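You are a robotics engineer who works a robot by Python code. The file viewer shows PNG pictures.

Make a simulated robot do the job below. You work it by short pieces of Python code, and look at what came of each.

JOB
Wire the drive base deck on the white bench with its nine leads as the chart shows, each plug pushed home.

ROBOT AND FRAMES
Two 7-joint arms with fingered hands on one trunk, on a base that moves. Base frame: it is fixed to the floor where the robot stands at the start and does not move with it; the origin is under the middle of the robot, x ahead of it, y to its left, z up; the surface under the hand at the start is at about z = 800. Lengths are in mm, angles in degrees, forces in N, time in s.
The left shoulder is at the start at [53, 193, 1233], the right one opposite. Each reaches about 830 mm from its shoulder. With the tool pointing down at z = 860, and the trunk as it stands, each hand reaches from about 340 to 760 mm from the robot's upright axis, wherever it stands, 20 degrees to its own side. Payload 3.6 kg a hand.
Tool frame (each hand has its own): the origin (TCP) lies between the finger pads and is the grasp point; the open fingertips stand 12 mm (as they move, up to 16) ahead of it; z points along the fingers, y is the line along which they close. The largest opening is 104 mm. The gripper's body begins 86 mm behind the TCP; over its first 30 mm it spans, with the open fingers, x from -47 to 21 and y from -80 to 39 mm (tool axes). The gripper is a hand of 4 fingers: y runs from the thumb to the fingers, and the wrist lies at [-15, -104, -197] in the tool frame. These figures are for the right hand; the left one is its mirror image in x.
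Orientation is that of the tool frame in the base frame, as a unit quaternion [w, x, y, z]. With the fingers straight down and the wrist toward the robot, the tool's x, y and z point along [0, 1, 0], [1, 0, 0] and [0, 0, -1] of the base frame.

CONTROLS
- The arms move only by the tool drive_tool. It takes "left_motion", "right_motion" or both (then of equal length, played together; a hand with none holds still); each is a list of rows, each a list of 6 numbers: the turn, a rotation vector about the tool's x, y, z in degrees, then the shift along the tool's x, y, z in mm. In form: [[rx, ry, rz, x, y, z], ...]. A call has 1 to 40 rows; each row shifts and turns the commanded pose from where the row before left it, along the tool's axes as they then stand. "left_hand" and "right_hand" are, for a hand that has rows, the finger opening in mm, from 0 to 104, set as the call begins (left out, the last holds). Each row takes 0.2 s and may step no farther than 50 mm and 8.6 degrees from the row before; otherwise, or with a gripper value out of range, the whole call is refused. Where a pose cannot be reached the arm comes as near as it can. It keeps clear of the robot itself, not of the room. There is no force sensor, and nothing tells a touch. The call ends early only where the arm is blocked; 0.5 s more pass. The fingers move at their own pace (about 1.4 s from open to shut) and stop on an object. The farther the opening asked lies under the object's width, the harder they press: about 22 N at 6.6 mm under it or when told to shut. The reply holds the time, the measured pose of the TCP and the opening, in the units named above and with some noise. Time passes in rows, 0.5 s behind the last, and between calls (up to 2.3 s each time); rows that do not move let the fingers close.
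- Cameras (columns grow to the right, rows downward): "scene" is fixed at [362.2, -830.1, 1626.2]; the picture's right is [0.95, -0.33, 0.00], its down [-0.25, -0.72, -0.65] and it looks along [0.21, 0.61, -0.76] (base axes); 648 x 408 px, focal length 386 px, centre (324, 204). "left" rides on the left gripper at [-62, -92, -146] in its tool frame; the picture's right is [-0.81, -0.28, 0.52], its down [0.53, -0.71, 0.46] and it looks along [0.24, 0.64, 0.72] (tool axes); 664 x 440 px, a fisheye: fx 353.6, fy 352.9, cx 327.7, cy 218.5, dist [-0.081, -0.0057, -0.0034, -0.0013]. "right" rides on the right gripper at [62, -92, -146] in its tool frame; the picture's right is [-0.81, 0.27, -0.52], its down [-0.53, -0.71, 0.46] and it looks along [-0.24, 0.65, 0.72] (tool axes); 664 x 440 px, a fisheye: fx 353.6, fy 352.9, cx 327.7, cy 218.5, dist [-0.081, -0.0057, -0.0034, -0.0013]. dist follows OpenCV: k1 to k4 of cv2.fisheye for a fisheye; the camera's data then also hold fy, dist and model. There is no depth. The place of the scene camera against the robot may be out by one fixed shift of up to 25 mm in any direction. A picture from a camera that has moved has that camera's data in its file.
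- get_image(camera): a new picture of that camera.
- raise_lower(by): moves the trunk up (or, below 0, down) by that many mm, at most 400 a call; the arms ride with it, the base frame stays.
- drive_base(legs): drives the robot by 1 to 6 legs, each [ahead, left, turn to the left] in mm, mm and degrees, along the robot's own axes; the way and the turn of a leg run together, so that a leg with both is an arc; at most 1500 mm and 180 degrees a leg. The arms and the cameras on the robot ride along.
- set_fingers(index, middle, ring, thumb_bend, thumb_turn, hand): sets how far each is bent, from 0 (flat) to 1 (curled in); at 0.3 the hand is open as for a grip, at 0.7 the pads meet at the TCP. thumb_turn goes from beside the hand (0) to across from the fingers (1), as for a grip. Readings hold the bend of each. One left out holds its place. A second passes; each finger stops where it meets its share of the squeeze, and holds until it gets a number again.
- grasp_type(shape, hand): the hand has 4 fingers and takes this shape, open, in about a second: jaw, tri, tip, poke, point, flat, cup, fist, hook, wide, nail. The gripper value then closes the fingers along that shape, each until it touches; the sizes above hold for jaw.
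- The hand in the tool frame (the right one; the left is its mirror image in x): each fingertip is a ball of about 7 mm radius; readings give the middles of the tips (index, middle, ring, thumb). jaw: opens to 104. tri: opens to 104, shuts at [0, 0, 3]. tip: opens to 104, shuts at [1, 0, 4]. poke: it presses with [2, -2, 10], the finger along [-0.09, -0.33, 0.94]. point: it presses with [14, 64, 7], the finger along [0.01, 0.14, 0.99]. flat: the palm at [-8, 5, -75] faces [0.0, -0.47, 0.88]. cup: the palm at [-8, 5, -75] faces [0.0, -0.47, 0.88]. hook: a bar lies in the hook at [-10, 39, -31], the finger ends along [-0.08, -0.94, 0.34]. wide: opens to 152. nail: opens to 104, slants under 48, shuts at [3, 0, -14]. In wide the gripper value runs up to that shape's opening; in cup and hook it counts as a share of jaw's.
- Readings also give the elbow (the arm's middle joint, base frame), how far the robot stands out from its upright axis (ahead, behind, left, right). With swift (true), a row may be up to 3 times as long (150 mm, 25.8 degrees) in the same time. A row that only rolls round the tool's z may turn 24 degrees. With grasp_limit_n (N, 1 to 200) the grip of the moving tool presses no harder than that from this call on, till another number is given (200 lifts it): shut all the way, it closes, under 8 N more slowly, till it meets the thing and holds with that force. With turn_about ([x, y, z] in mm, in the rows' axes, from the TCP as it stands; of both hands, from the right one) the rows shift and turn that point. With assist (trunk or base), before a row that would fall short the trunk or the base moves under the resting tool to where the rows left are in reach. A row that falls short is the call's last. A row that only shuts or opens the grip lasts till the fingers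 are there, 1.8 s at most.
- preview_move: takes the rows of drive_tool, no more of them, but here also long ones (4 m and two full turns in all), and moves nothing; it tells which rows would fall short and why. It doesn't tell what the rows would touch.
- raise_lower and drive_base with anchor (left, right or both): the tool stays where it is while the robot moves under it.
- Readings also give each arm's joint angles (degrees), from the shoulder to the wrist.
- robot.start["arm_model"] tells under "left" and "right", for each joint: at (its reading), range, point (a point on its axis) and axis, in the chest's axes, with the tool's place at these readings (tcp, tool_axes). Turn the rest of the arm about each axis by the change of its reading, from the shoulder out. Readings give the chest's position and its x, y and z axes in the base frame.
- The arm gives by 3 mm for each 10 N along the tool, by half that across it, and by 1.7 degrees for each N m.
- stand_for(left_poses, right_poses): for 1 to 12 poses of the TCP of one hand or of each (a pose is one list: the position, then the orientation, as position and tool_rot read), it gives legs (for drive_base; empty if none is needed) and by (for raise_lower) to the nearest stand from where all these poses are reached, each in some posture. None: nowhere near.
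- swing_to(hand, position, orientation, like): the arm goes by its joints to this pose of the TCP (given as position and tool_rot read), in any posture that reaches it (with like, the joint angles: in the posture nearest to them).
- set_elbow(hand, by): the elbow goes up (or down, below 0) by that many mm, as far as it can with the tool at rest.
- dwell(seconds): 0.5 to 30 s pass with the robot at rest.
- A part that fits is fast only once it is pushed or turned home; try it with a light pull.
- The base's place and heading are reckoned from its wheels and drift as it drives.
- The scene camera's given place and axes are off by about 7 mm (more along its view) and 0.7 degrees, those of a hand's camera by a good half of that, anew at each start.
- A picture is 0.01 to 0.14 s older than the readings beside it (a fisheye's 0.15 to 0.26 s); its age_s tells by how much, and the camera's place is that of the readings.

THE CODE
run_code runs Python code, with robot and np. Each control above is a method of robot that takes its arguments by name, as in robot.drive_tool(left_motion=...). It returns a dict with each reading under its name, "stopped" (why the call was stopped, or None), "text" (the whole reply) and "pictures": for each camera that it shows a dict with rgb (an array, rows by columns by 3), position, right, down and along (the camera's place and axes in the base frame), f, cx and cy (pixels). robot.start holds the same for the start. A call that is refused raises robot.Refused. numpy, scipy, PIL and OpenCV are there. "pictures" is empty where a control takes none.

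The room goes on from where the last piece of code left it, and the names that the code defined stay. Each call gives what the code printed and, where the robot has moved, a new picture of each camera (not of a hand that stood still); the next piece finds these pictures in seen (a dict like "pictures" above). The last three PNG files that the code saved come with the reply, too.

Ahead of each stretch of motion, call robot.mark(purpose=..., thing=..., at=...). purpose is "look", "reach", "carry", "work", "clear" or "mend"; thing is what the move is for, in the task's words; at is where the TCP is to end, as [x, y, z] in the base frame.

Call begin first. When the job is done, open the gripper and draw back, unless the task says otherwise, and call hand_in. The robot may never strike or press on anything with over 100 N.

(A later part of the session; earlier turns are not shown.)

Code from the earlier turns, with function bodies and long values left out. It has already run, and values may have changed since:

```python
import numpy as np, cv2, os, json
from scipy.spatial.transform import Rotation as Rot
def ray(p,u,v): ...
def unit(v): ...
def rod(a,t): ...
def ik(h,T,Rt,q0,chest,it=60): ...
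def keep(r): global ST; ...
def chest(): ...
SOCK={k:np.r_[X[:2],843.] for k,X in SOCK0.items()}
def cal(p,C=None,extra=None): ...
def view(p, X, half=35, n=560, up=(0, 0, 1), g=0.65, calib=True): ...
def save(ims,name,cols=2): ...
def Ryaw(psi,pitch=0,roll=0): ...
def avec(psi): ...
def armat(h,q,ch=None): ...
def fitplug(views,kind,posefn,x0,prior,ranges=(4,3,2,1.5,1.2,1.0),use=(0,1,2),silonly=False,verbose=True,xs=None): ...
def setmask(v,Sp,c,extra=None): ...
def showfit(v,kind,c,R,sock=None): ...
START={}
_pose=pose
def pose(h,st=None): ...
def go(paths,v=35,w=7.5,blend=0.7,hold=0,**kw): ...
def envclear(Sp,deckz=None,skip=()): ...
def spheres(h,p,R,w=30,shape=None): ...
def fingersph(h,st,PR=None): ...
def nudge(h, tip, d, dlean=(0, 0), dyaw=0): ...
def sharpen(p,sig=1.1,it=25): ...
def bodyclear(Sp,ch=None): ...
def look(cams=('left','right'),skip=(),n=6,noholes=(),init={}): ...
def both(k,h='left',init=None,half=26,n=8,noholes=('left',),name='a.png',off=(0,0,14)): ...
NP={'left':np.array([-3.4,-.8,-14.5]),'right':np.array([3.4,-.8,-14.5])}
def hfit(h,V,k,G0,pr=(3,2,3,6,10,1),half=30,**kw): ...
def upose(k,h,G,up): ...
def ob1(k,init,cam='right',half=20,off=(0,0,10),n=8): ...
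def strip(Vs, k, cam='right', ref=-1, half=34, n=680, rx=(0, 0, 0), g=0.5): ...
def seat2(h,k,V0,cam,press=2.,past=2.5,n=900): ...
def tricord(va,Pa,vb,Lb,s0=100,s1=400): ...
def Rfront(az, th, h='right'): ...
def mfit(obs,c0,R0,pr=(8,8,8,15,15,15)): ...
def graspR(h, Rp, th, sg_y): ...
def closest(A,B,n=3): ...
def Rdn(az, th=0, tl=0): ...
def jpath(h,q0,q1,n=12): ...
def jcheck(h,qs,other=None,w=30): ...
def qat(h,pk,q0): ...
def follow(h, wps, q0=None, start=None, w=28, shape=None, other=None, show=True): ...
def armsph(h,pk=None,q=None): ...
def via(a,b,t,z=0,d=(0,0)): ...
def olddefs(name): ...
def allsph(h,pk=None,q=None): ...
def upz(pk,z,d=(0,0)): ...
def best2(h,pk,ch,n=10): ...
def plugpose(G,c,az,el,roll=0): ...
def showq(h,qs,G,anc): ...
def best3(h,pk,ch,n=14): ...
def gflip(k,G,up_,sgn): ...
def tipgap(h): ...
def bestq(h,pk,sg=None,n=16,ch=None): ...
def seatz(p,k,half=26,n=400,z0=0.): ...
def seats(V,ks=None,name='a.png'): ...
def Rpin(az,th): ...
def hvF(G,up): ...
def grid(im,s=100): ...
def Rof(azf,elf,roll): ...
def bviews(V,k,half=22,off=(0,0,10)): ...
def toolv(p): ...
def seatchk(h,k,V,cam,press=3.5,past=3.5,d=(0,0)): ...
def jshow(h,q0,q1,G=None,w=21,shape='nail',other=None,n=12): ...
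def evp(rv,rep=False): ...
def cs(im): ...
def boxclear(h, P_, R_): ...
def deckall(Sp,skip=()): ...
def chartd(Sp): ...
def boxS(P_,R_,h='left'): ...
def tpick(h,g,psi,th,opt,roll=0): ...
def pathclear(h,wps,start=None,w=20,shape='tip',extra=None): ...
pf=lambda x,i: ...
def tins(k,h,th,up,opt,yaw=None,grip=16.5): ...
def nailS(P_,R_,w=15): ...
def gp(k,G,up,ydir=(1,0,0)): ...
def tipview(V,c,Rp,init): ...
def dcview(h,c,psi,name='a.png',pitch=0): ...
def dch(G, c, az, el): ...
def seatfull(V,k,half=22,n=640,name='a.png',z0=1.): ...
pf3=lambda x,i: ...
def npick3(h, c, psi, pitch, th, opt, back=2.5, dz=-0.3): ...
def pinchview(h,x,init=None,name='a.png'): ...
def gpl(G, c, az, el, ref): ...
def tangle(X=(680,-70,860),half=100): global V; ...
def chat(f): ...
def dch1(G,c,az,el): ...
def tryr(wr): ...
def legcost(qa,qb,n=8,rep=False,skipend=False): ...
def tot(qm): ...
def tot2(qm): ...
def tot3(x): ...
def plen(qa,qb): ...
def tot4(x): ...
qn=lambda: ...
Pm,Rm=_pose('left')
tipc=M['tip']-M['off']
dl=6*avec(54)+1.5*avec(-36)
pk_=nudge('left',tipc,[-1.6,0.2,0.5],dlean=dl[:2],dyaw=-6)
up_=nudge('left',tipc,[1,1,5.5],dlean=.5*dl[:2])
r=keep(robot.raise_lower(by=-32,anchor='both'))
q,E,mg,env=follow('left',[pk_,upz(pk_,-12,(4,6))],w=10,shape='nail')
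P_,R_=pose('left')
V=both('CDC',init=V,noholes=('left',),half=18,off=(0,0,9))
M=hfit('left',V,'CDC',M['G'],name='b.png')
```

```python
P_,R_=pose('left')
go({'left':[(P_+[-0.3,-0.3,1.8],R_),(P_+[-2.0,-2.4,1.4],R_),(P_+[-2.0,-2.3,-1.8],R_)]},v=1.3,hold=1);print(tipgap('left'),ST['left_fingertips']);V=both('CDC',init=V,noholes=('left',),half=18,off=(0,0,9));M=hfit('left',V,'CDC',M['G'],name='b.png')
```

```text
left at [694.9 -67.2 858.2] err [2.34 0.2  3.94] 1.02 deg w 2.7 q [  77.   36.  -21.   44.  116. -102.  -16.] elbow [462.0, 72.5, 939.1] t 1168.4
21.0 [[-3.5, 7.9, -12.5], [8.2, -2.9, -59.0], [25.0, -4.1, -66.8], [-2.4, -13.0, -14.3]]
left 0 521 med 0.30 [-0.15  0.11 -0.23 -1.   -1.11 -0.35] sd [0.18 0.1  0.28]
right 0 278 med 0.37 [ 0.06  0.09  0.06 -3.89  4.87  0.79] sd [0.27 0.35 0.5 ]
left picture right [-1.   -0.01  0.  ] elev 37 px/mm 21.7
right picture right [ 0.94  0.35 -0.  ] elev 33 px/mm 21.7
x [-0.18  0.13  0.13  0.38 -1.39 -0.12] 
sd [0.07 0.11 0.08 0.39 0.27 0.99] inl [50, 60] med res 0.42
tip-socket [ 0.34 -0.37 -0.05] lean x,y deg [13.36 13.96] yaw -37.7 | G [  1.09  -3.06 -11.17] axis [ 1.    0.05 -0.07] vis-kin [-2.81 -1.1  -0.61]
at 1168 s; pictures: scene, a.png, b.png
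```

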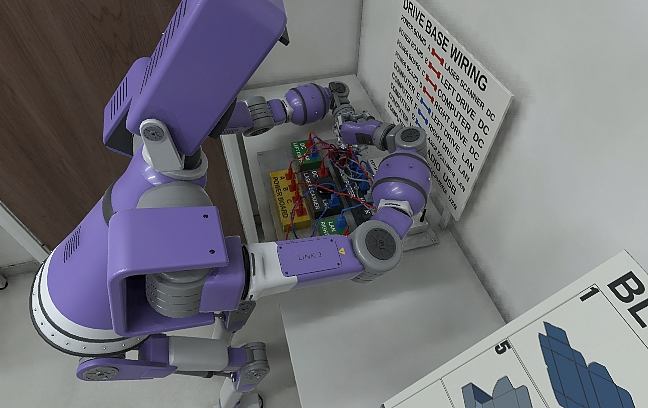

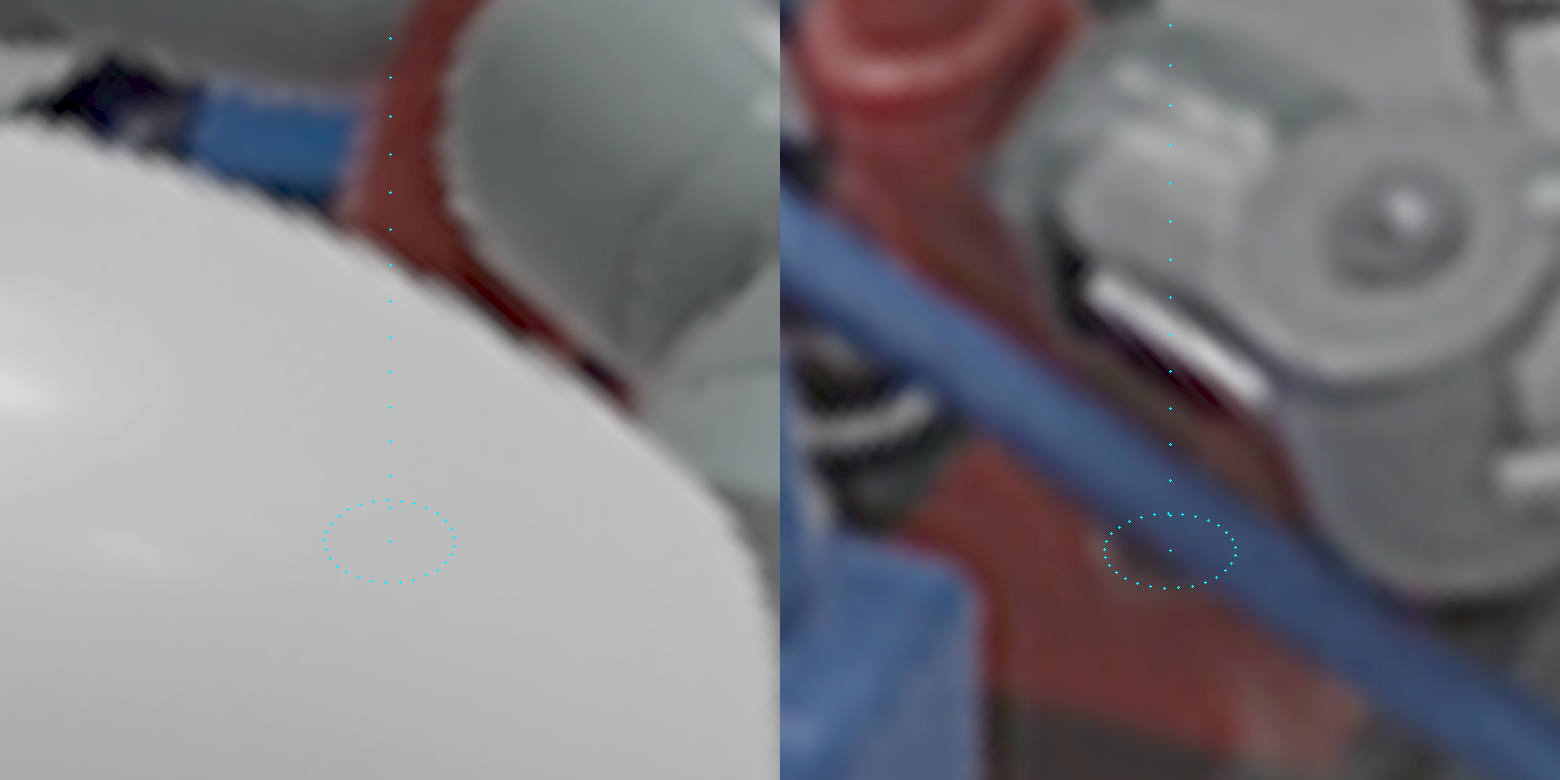

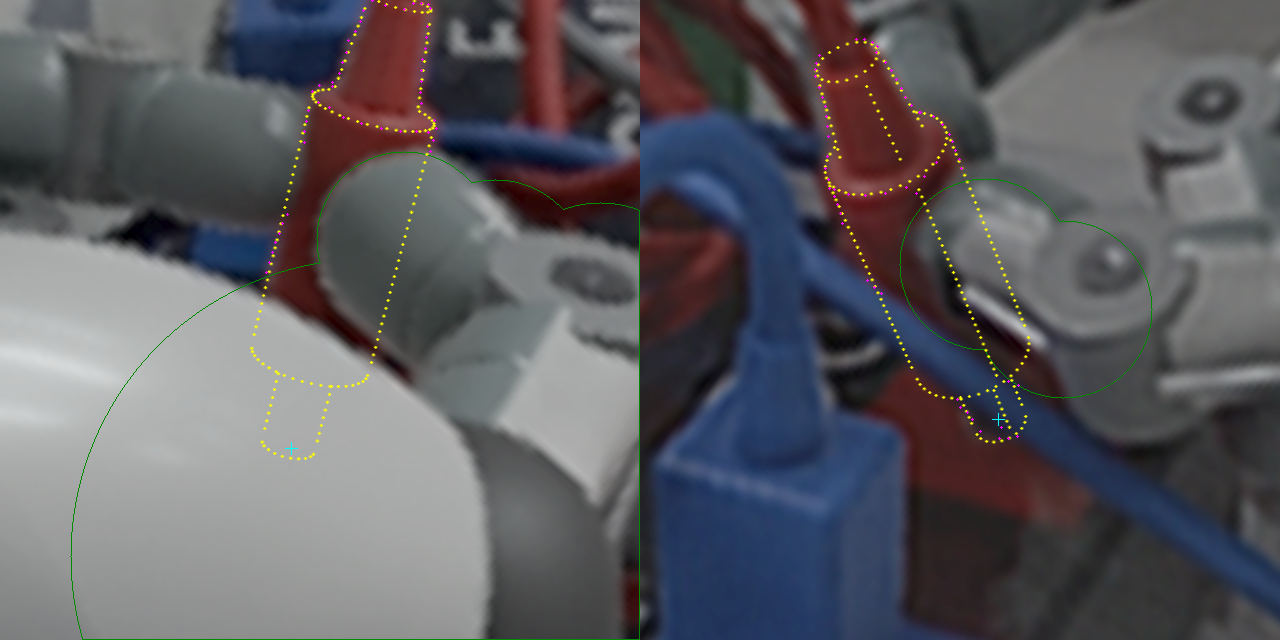

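```python
Pm,Rm=_pose('left');tipc=M['tip']-M['off'];S0=dict(START);START.pop('left',None);qc=np.array(ST['left_joint angles'],float)
def chnow(dz):
    c=chest();return (c[0]+[0.19*dz,0,-dz*.92],c[1])
for dy in (-8,-12):
    pk_=nudge('left',tipc,[0,0,1.5],dyaw=dy);fin=upz(pk_,-11,(6,5))
    for dz in (0,30):
        q,e,pts=ik('left',*fin,qc,chnow(dz),60);A=armat('left',q,chnow(dz));print(dy,dz,q.round(),'%.1f'%e,pts[3].round(),envclear(np.r_[A,nailS(*fin,6)]),deckall(nailS(*fin,6)))
START.update(S0)
```

```text
-8 0 [  95.   28.  -43.   11.  120. -113.  -35.] 4.3 [524.  27. 997.] {'left': 204, 'door': 229, 'back': 79, 'chart': 58, 'poster': 633, 'bench': 22, 'deck': 6} {'mod': (6, 2)}
-8 30 [  87.   32.  -26.   30.  112. -113.  -22.] 0.0 [504.  53. 946.] {'left': 204, 'door': 192, 'back': 79, 'chart': 58, 'poster': 644, 'bench': 22, 'deck': 6} {'mod': (6, 2)}
-12 0 [  97.   29.  -67.   11.  140. -113.  -37.] 11.3 [526.  24. 999.] {'left': 208, 'door': 249, 'back': 66, 'chart': 49, 'poster': 632, 'bench': 22, 'deck': 6} {'mod': (6, 2)}
-12 30 [ 102.   31.  -89.   15.  160. -113.  -36.] 1.0 [532.  34. 983.] {'left': 208, 'door': 249, 'back': 66, 'chart': 49, 'poster': 635, 'bench': 22, 'deck': 6} {'mod': (6, 2)}
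at 1168 s; pictures: none, as the robot has not moved
```

```python
print(ST['left_bend'],ST['robot x, y, heading']);START.pop('left',None)
pr0=pose('right')
for dy in (-12,):
  pk_=nudge('left',tipc,[0,0,1.5],dyaw=dy);fin=upz(pk_,-11,(6,5))
  for sh in ((0,60),(20,60),(0,90),(25,90),(40,30)):
    c=chest();c=(c[0]+[sh[0],sh[1],0],c[1]);q,e,pts=ik('left',*fin,qc,c,60);A=armat('left',q,c);q2,e2,p2=ik('right',*pr0,qn(),c,60);A2=armat('right',q2,c)
    print(dy,sh,q.round(),'%.1f'%e,pts[3].round(),{k:v for k,v in envclear(A).items() if v<100},'| R',q2.round(),'%.1f'%e2,'body',round(bodyclear(A2[:7],c)))
START.update(S0)
```

```text
[0.75, 1.0, 1.0, 0.5, 1.0] [181.4, -296.4, -0.2]
-12 (0, 60) [  87.   25.  -29.   27.  110. -110.  -25.] 0.1 [513.  77. 965.] {'chart': 99, 'bench': 33, 'deck': 32} | R [103.  15. -71.  71. -36.  66.  -1.] 0.1 body 209
-12 (20, 60) [  79.   29.  -26.   43.  113. -107.  -18.] 0.1 [503.  99. 938.] {'bench': 23, 'deck': 22} | R [102.  18. -72.  78. -36.  63.   1.] 0.2 body 214
-12 (0, 90) [  84.   24.  -28.   36.  111. -105.  -20.] 0.1 [504. 104. 948.] {'bench': 27, 'deck': 32} | R [102.  20. -70.  74. -35.  68.  -1.] 0.0 body 217
-12 (25, 90) [  76.   29.  -26.   51.  114. -102.  -13.] 0.0 [498. 126. 923.] {'bench': 18, 'deck': 24} | R [101.  23. -71.  83. -36.  63.   1.] 0.0 body 223
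-12 (40, 30) [  75.   34.  -24.   48.  115. -109.  -17.] 0.0 [503.  90. 933.] {'bench': 22, 'deck': 15} | R [102.  15. -73.  81. -38.  57.   3.] 0.1 body 209
at 1168 s; pictures: none, as the robot has not moved
```

```python
robot.mark(purpose='mend',thing='turn the hand so the ring finger clears the computer corner',at=[694,-66,864])
START.pop('left',None);Pm,Rm=_pose('left');tT=Rm.T@(tipc-Pm)
go({'left':[(Pm+[1,1,9],Rm)]},v=4)
r=keep(robot.drive_base(legs=[[0,85,0]],anchor='both'));START.clear();print(r.get('stopped'),ST['robot x, y, heading'],chest()[0],ST['left_position'],np.round(ST['left_joint angles']),ST['right_position'],np.round(ST['right_joint angles']),tipgap('left'))
V=both('CDC',init=V,noholes=('left',),half=24,off=(0,0,12));M=hfit('left',V,'CDC',M['G'],name='b.png')
```

```text
left at [694.4 -66.6 861.6] err [-1.5 -0.4 -5.6] 1.00 deg w 3.0 q [  76.   36.  -21.   45.  116. -102.  -14.] elbow [460.0, 69.9, 939.6] t 1169.6
None [174.5, -207.4, -0.4] [ 243.2 -211.2 1118.1] [694.1, -66.8, 861.8] [ 70.  32. -20.  62. 114. -91.  -4.] [691.6, -63.8, 991.5] [102.  19. -70.  74. -36.  68.  -1.] 21.0
left 0 491 med 0.27 [ 0.02  0.    0.05 -1.4   0.23  1.23] sd [0.17 0.1  0.28]
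right 0 287 med 0.38 [-0.17  0.18  0.17 -3.69  7.37  0.85] sd [0.29 0.37 0.53]
left picture right [-1.   -0.01  0.  ] elev 37 px/mm 16.2
right picture right [ 0.93  0.36 -0.  ] elev 32 px/mm 16.2
x [ 0.67  0.71  1.24  2.76  0.38 -0.15] 
sd [0.08 0.1  0.06 0.34 0.19 0.99] inl [53, 65] med res 0.42
tip-socket [ 0.69 -0.19  4.53] lean x,y deg [14.93 12.26] yaw -38.0 | G [ 1.81 -2.32 -9.97] axis [ 0.99  0.1  -0.08] vis-kin [-2.12  0.47  1.51]
at 1172 s; pictures: scene, left, a.png, b.png
```

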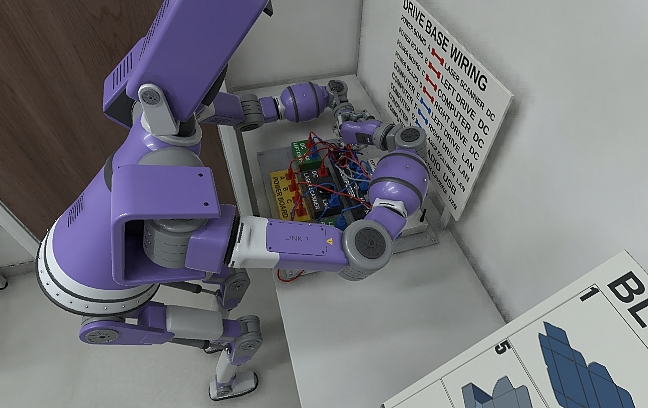

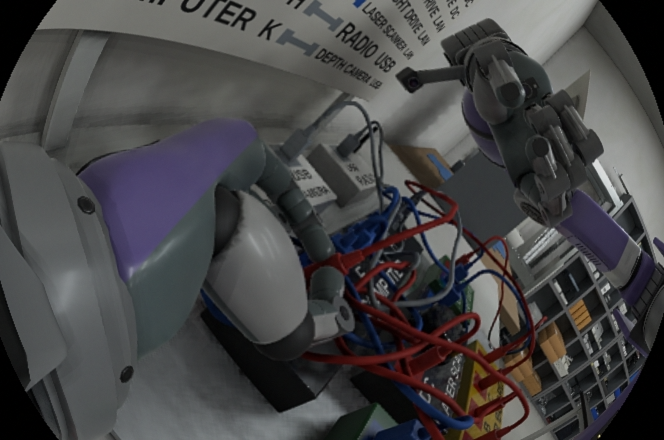

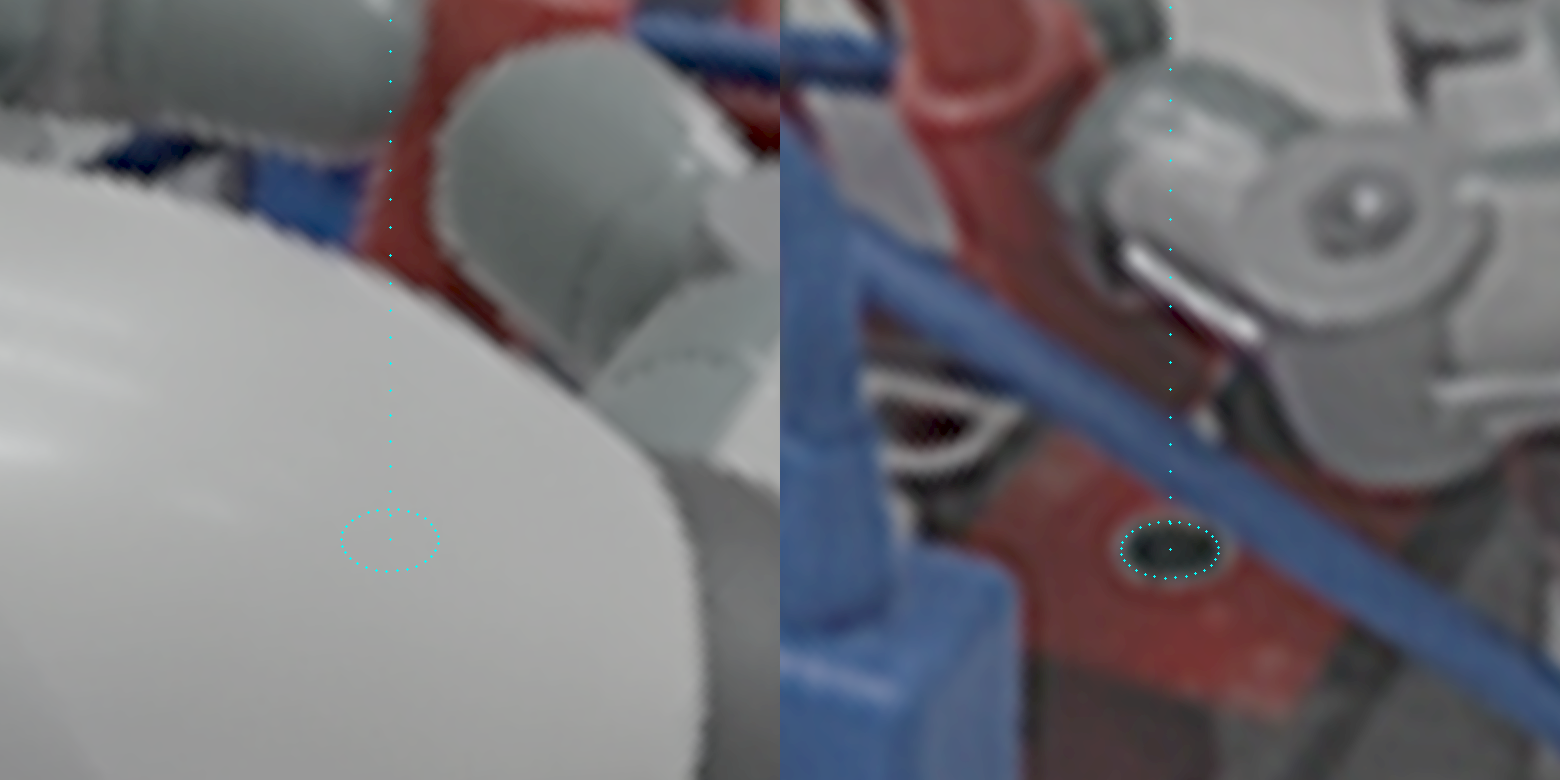

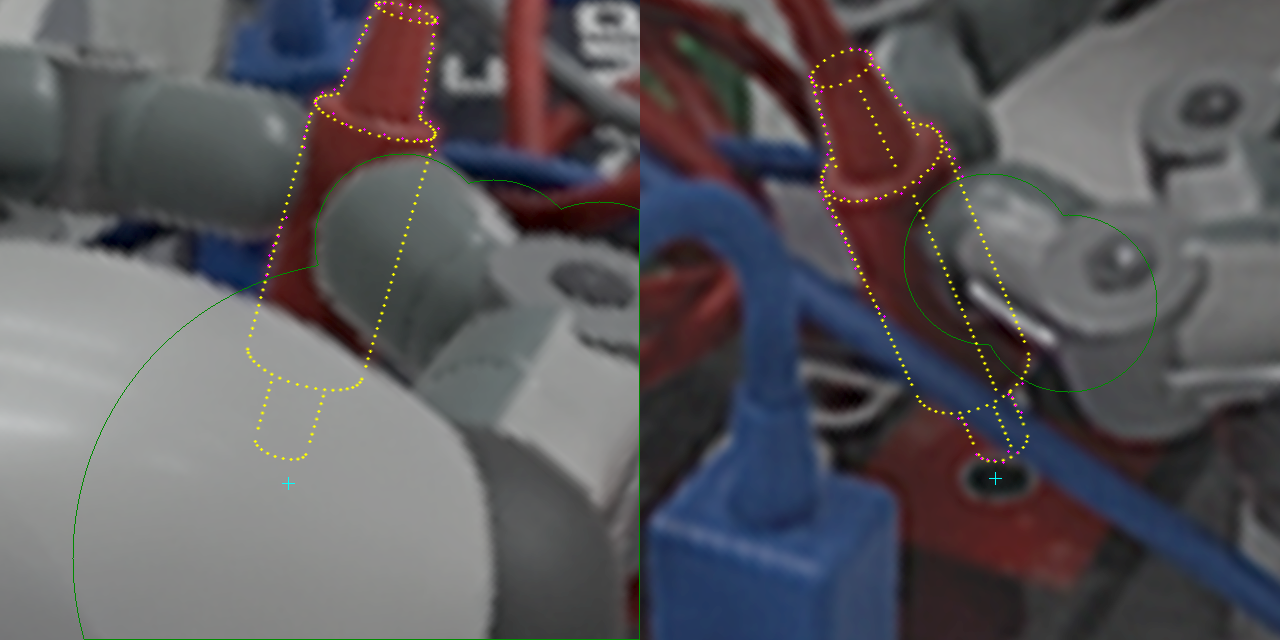

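```python
Pm,Rm=_pose('left');tipc=M['tip']-M['off']
a0=Ryaw(-14)@M['R'][:,0];a1=np.sin(np.radians(14))*avec(38)+np.cos(np.radians(14))*np.array([0,0,-1.]);ax=np.cross(a0,a1);dR=Rot.from_rotvec(unit(ax)*np.arcsin(np.linalg.norm(ax))).as_matrix()@Ryaw(-14)
pk_=(tipc+dR@(Pm-tipc)+[-0.7,0.2,-1.5],dR@Rm);fin=upz(pk_,-12,(4.5,3.5));print('theta',np.degrees(np.arcsin(-pk_[1][2,2])),deckall(nailS(*upz(pk_,-6),6)),deckall(nailS(*fin,6)),boxS(*fin)[:,2].min())
q,E,mg,env=follow('left',[pk_,fin],w=10,shape='nail')
if E<1 and env['chart']>25 and mg>3: go({'left':[pk_]},v=4,w=2.5,hold=1);print(tipgap('left'),ST['left_fingertips']);V=both('CDC',init=V,noholes=('left',),half=18,off=(0,0,9));M=hfit('left',V,'CDC',M['G'],name='b.png')
```

```text
theta 9.312291390604498 {'mod': (8, 7), 'E': (14, 4)} {'mod': (6, 1)} 813.5482677981082
n 5 err 0.2 margin 4 {'back': 59, 'chart': 47, 'bench': 13, 'deck': 2} body 216 other 999 q [  89   21  -30   23  110 -111  -20] elbow [523.  80. 966.]
left at [693.  -64.1 861.8] err [ 0.11 -0.18  0.1 ] 0.32 deg w 3.1 q [  84.   24.  -28.   36.  112. -108.  -12.] elbow [507.5, 100.3, 946.4] t 1174.2
21.0 [[-3.5, 7.9, -12.5], [8.2, -2.9, -59.0], [24.4, -3.5, -65.7], [-2.4, -13.0, -14.3]]
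left 0 516 med 0.39 [-0.06 -0.15  0.02 -1.71 -0.32  1.82] sd [0.26 0.13 0.29]
right 0 282 med 0.36 [-0.06  0.15  0.1  -3.49  5.64  0.72] sd [0.27 0.36 0.48]
left picture right [-0.96  0.29  0.  ] elev 36 px/mm 21.7
right picture right [ 0.94  0.35 -0.  ] elev 33 px/mm 21.7
x [-0.28 -0.44 -0.53 -1.07  2.88  0.1 ] 
sd [0.08 0.09 0.06 0.32 0.21 1.  ] inl [48, 60] med res 0.45
tip-socket [0.98 0.73 3.72] lean x,y deg [12.55 11.14] yaw -50.5 | G [  1.53  -2.79 -10.48] axis [ 0.99  0.08 -0.13] vis-kin [-1.94 -0.25  1.37]
at 1174 s; pictures: scene, left, a.png, b.png
```

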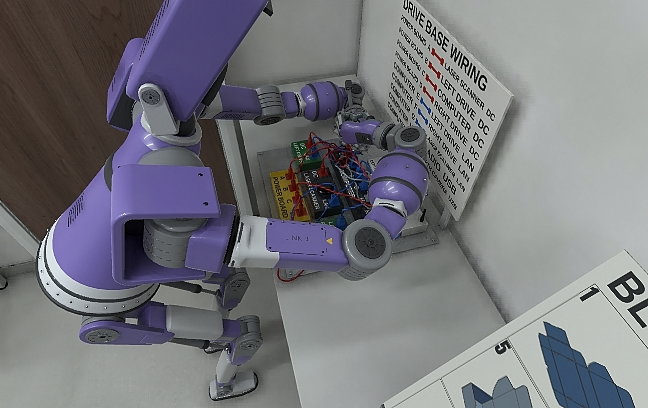

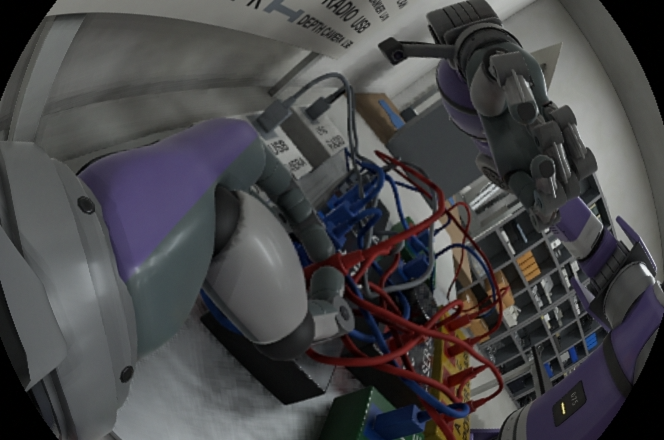

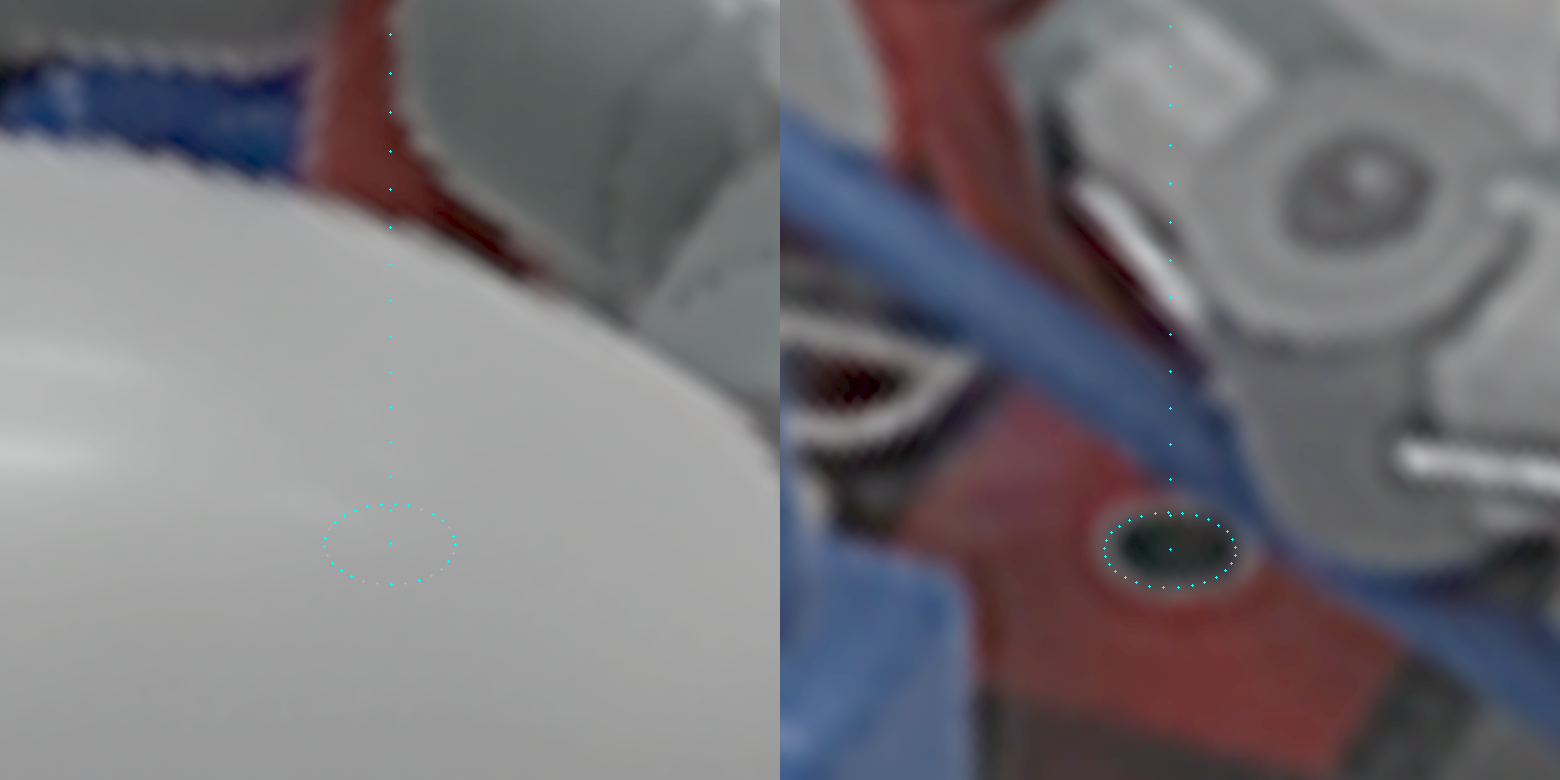

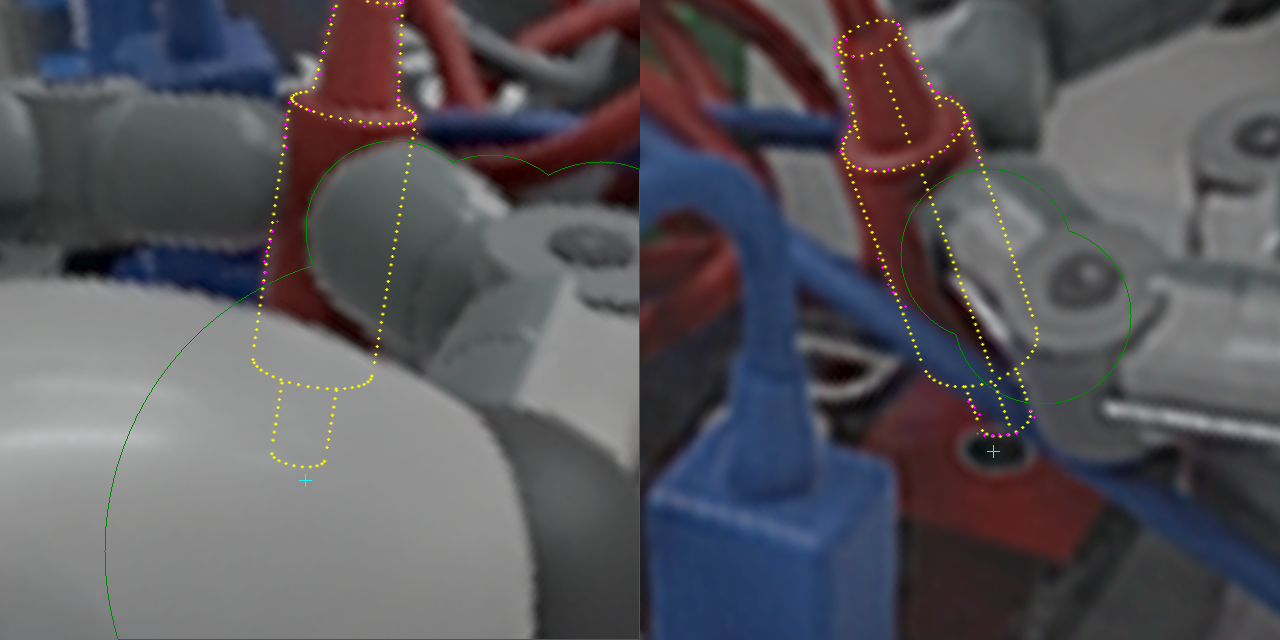

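```python
robot.mark(purpose='work',thing='push red DC plug into COMPUTER DC',at=[697,-61,848])
P_,R_=pose('left')
go({'left':[(P_+[-1.5,-1.2,-2.2],R_),(P_+[-1.3,-1.0,-6.8],R_)]},v=1.4,hold=1);print(tipgap('left'),ST['left_fingertips']);V=both('CDC',init=V,noholes=('left',),half=18,off=(0,0,9));M=hfit('left',V,'CDC',M['G'],name='b.png')
```

```text
left at [691.3 -65.5 858. ] err [-0.29 -0.58  3.1 ] 0.73 deg w 0.0 q [  84.   24.  -28.   35.  112. -108.  -13.] elbow [505.5, 97.7, 947.5] t 1176.5
9.4 [[-5.5, 2.6, -15.3], [8.0, -1.9, -58.0], [25.2, -3.5, -65.9], [-2.8, -6.4, -15.8]]
left 0 554 med 0.38 [-0.03 -0.03  0.01 -1.82  0.75  0.88] sd [0.23 0.11 0.27]
right 0 265 med 0.41 [ 0.03  0.1   0.09 -3.73  5.47  0.64] sd [0.26 0.34 0.48]
left picture right [-0.96  0.29  0.  ] elev 35 px/mm 21.7
right picture right [ 0.94  0.35 -0.  ] elev 33 px/mm 21.7
x [ 4.17  2.28 -1.57  4.34  0.28 -0.61] 
sd [0.18 0.37 0.08 0.81 0.29 0.81] inl [3, 32] med res 0.24
tip-socket [ 4.56 -0.37 -4.63] lean x,y deg [15.74  7.98] yaw -51.3 | G [  5.27  -0.17 -12.53] axis [ 0.98  0.15 -0.13] vis-kin [-1.39  1.42  0.18]
at 1177 s; pictures: scene, left, a.png, b.png
```

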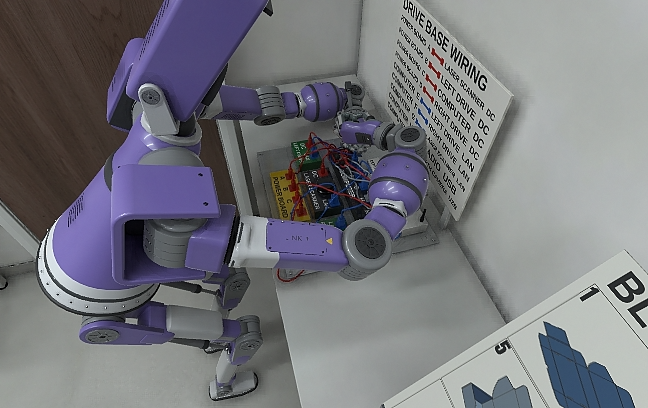

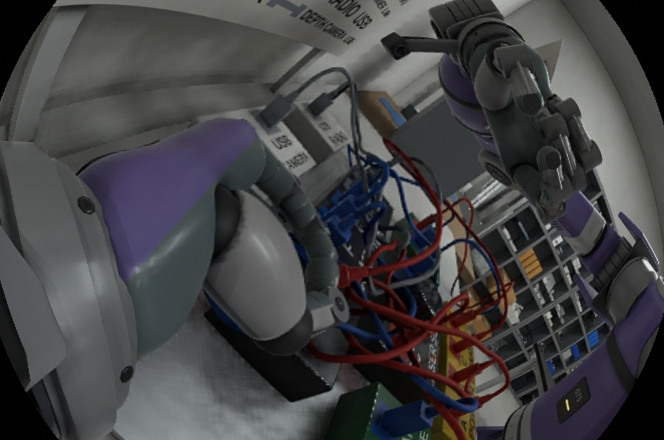

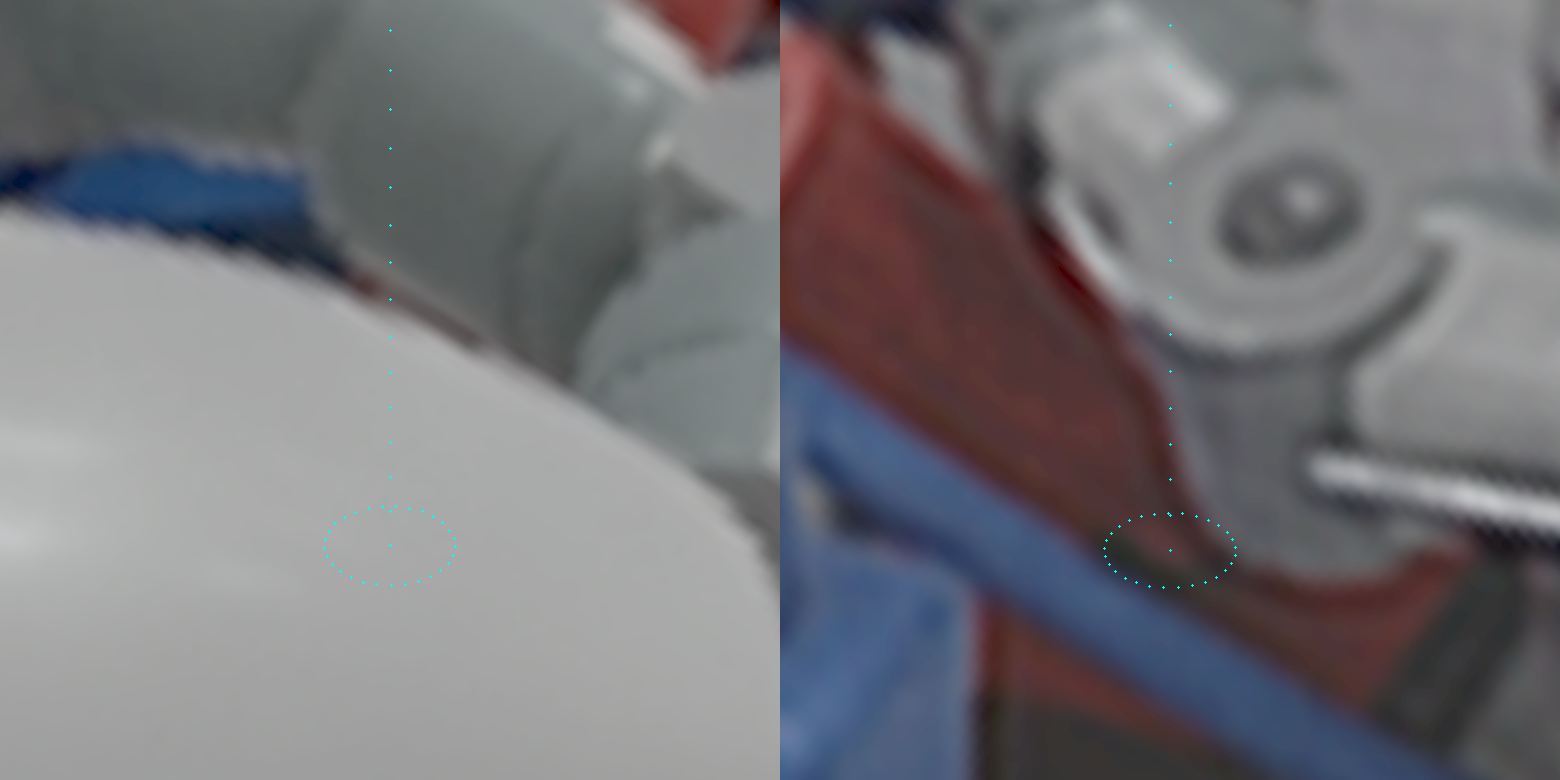

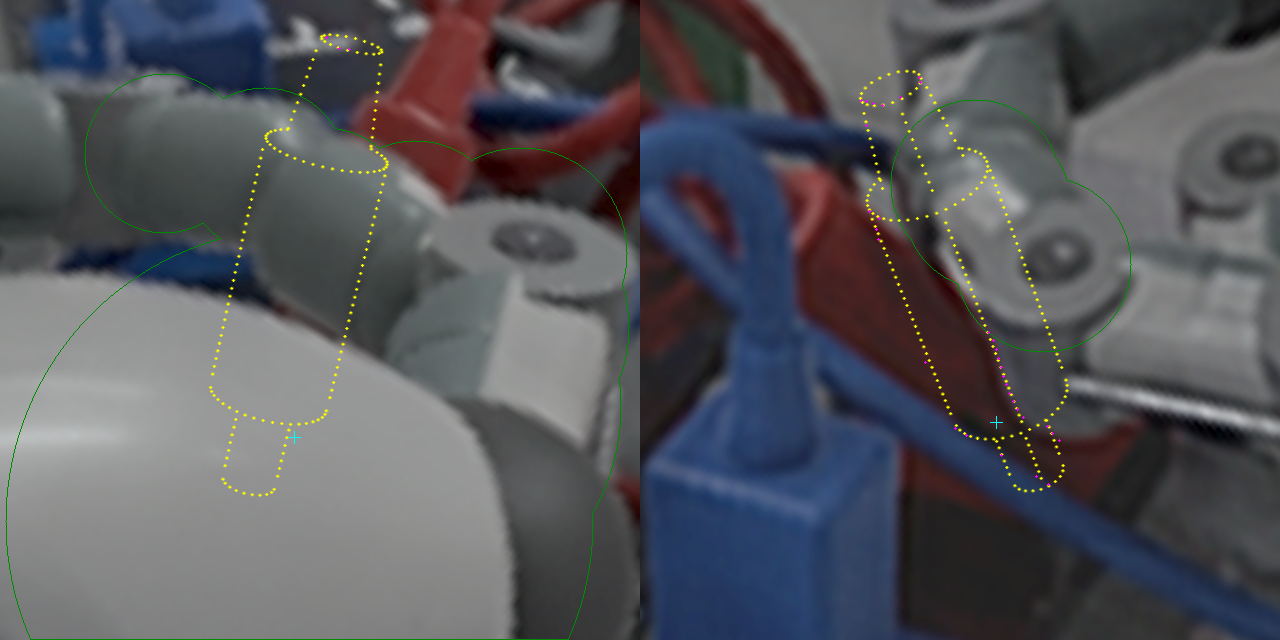

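```python
robot.mark(purpose='mend',thing='red DC plug that slipped from the pinch at COMPUTER DC',at=[712,-48,900])
P_,R_=pose('left');g_=P_+R_@NP['left'];dR=rod(avec(38-90),np.radians(28))@Ryaw(8);print('theta',np.degrees(np.arcsin(-(dR@R_)[2,2])))
wps=[(P_+[4,3,8],R_),(g_+[16,16,42]+dR@(P_-g_),dR@R_)]
q,E,mg,env=follow('left',wps,w=10,shape='nail',other=np.r_[spheres('right',*pose('right'),15),armat('right',qn())])
if E<1 and env['chart']>25: 
    go({'left':wps},v=8,w=5,hold=1)
    V=look(n=8,init={c:V[c]['pnp'] for c in V});X=SOCK['CDC']+[-10,-8,12]
    va=view(cal(V['left'],extra=V['left']['pnp']),X,45,950,calib=False,g=.55);vb=view(cal(sharpen(V['right'],1.,12),extra=V['right']['pnp']),X,45,950,calib=False,g=.55);save([va['rgb'],vb['rgb']],'a.png')
```

```text
theta 37.09677683472822
n 7 err 0.2 margin 6 {'chart': 46, 'bench': 21, 'deck': 2} body 220 other 70 q [ 78  37 -25  69 104 -92  -7] elbow [466. 156. 948.]
left at [711.3 -47.8 893.6] err [-0.98 -0.11  2.41] 0.26 deg w 0.0 q [ 78.  36. -24.  70. 103. -92.  -6.] elbow [466.1, 156.5, 944.4] t 1178.9
left 0 693 med 0.32 [-0.45  0.33 -0.33 -0.05  0.9  -2.82] sd [0.23 0.17 0.33]
right 0 309 med 0.43 [ 0.15  0.13  0.19 -3.61  5.55  0.12] sd [0.25 0.29 0.52]
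at 1179 s; pictures: scene, left, a.png
```

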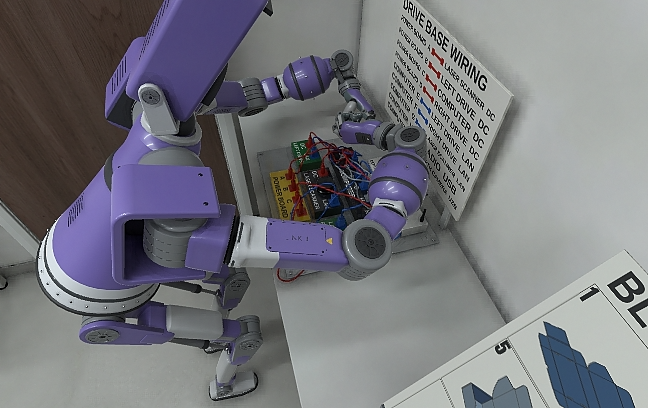

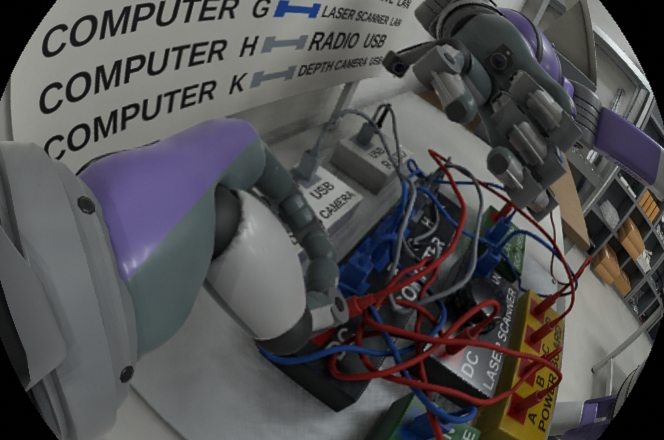

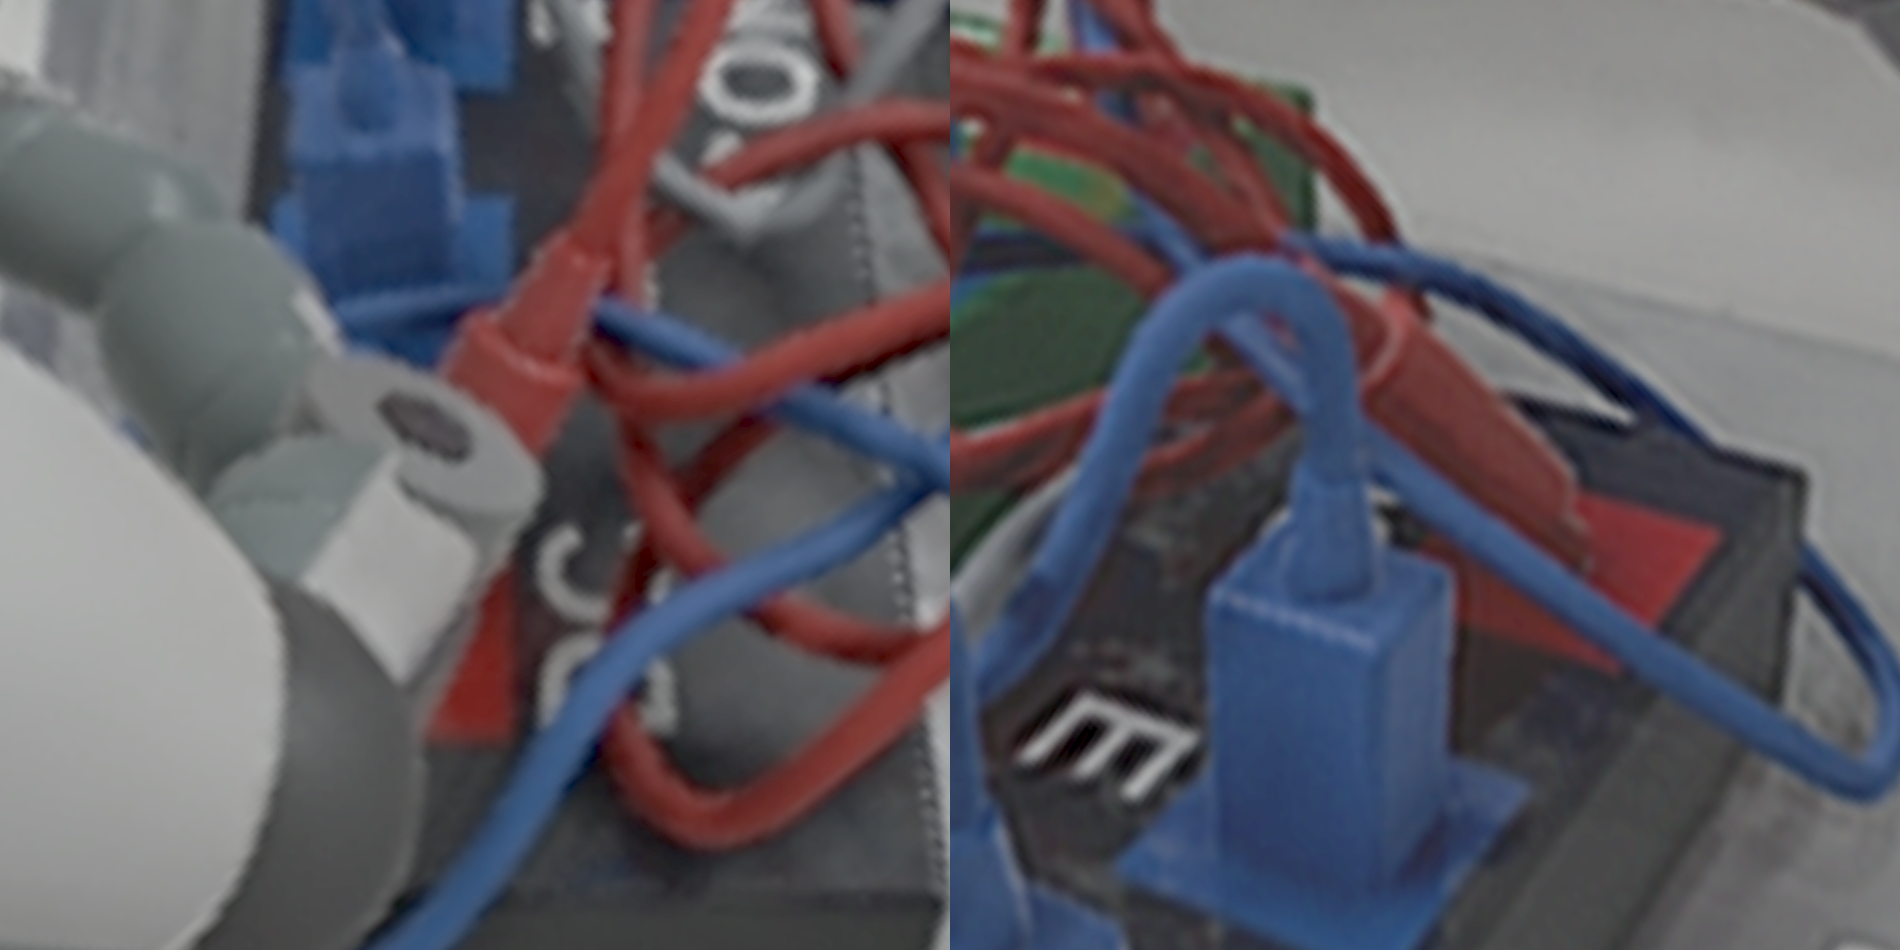

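```python
Pv,Rv=toolv(V['left']);Sf=fingersph('left',V['left']['st'],(Pv,Rv))
va=view(cal(V['left'],extra=V['left']['pnp']),X,34,700,calib=False,g=.55);vb=view(cal(sharpen(V['right'],1.,12),extra=V['right']['pnp']),X,34,700,calib=False,g=.55)
def pft(x,i):
    R=Ryaw(x[3],x[4]);return SOCK['CDC']+x[:3]-R[:,0]*21.7,R,None
x0=np.array([0,0,-0.5,45,48.]);setmask(va,Sf,pft(x0,0)[0])
xt=fitplug([va,vb],'DC',pft,x0,(2,2,2,12,10),ranges=(5,4,3,2,1.5,1.2,1));c6,R6,_=pft(xt,0);print(c6,R6[:,0])
save([showfit(v,'DC',c6,R6,SOCK['CDC']) for v in (va,vb)],'a.png')
```

```text
x [-0.71  0.82 -3.5  46.43 49.76] 
sd [0.19 0.16 0.09 0.59 0.22] inl [60, 34] med res 0.44
[691.17 -61.55 852.29] [ 0.45  0.47 -0.76]
at 1179 s; pictures: a.png
```

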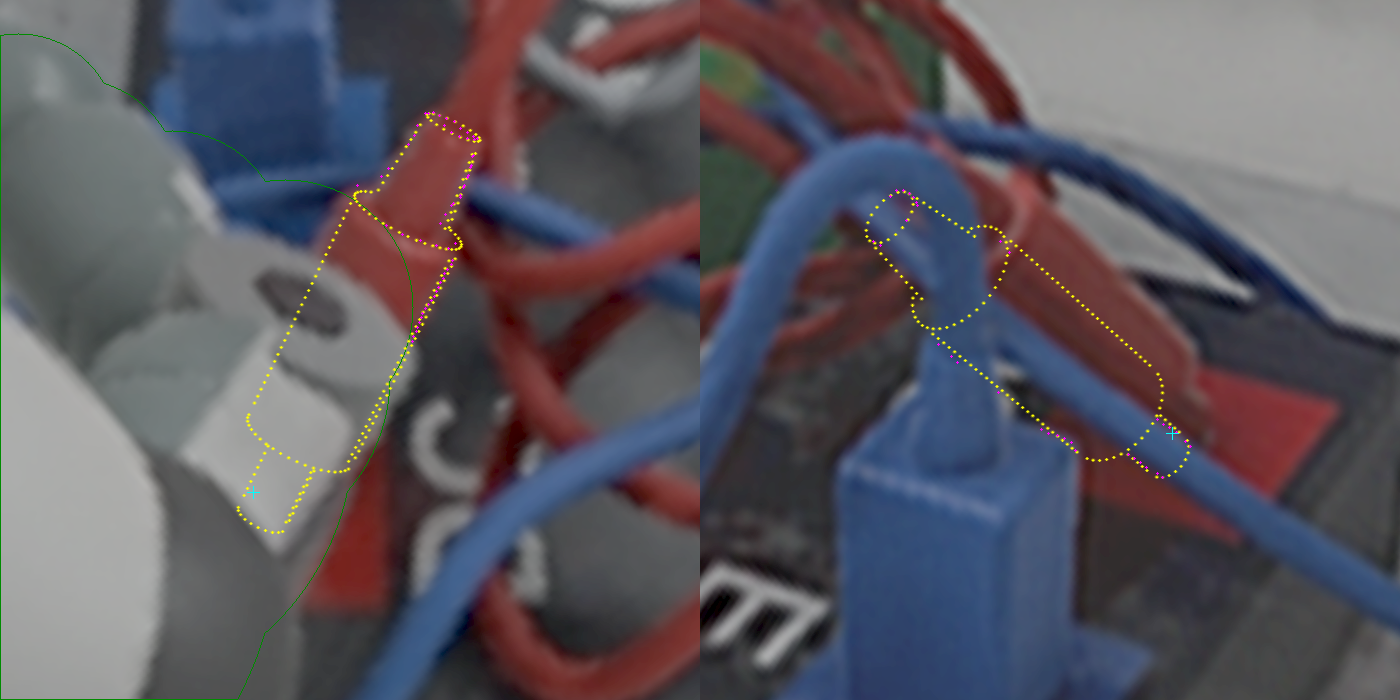

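```python
def tri2(va,ua,vb,ub):
    da,db=unit(ray(va,*ua)),unit(ray(vb,*ub));A_=np.c_[da,-db];t=np.linalg.lstsq(A_,vb['position']-va['position'],rcond=None)[0];pa_,pb_=va['position']+t[0]*da,vb['position']+t[1]*db;return (pa_+pb_)/2,np.linalg.norm(pa_-pb_)
T1,e1=tri2(va,(392,228),vb,(283,222));print(T1,e1);tp=SOCK['CDC']+[0.3,0.3,0.5];a=unit(tp-T1);print(a,np.linalg.norm(tp-T1))
x0=np.array([0.3,0.3,0.5,np.degrees(np.arctan2(a[1],a[0])),np.degrees(np.arcsin(-a[2]))]);print(x0)
xt=fitplug([va,vb],'DC',pft,x0,(1.5,1.5,1.5,6,5),ranges=(2,1.5,1.2,1));c6,R6,_=pft(xt,0);print(c6,R6[:,0])
save([showfit(v,'DC',c6,R6,SOCK['CDC']) for v in (va,vb)],'a.png')
print('blue near',tricord(va,[(230,190),(300,180),(340,180),(480,195),(560,230),(650,270)],vb,[(60,90),(170,200),(300,325),(400,395),(550,510),(700,610)],80,300))
print('blue far',tricord(va,[(690,425),(600,460),(500,520),(430,600),(380,690)],vb,[(170,110),(230,125),(330,135),(420,165),(520,240),(620,320)],80,300))
```

```text
[686.86 -63.45 865.68] 1.228051071020362
[ 0.47  0.36 -0.81] 32.110906937653375
[ 0.3   0.3   0.5  37.59 53.93]
x [ 0.32  3.11  0.67 42.71 50.71] 
sd [0.16 0.17 0.08 0.57 0.17] inl [63, 55] med res 0.46
[691.76 -58.43 856.69] [ 0.47  0.43 -0.77]
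blue near [[702.6 -75.1 858.5   1.1]
 [695.7 -73.9 860.8   1.1]
 [691.8 -72.8 861.9   0.8]
 [678.9 -67.  865.5   0.7]
 [671.9 -62.  865.8   1. ]
 [664.2 -56.6 866.    1.1]]
blue far [[662.3 -41.5 862.5   0.2]
 [670.4 -39.1 861.1   1.1]
 [679.7 -34.4 859.4   0.6]
 [686.1 -29.1 855.2   0.8]
 [690.7 -24.1 848.5   0.9]]
at 1179 s; pictures: a.png
```

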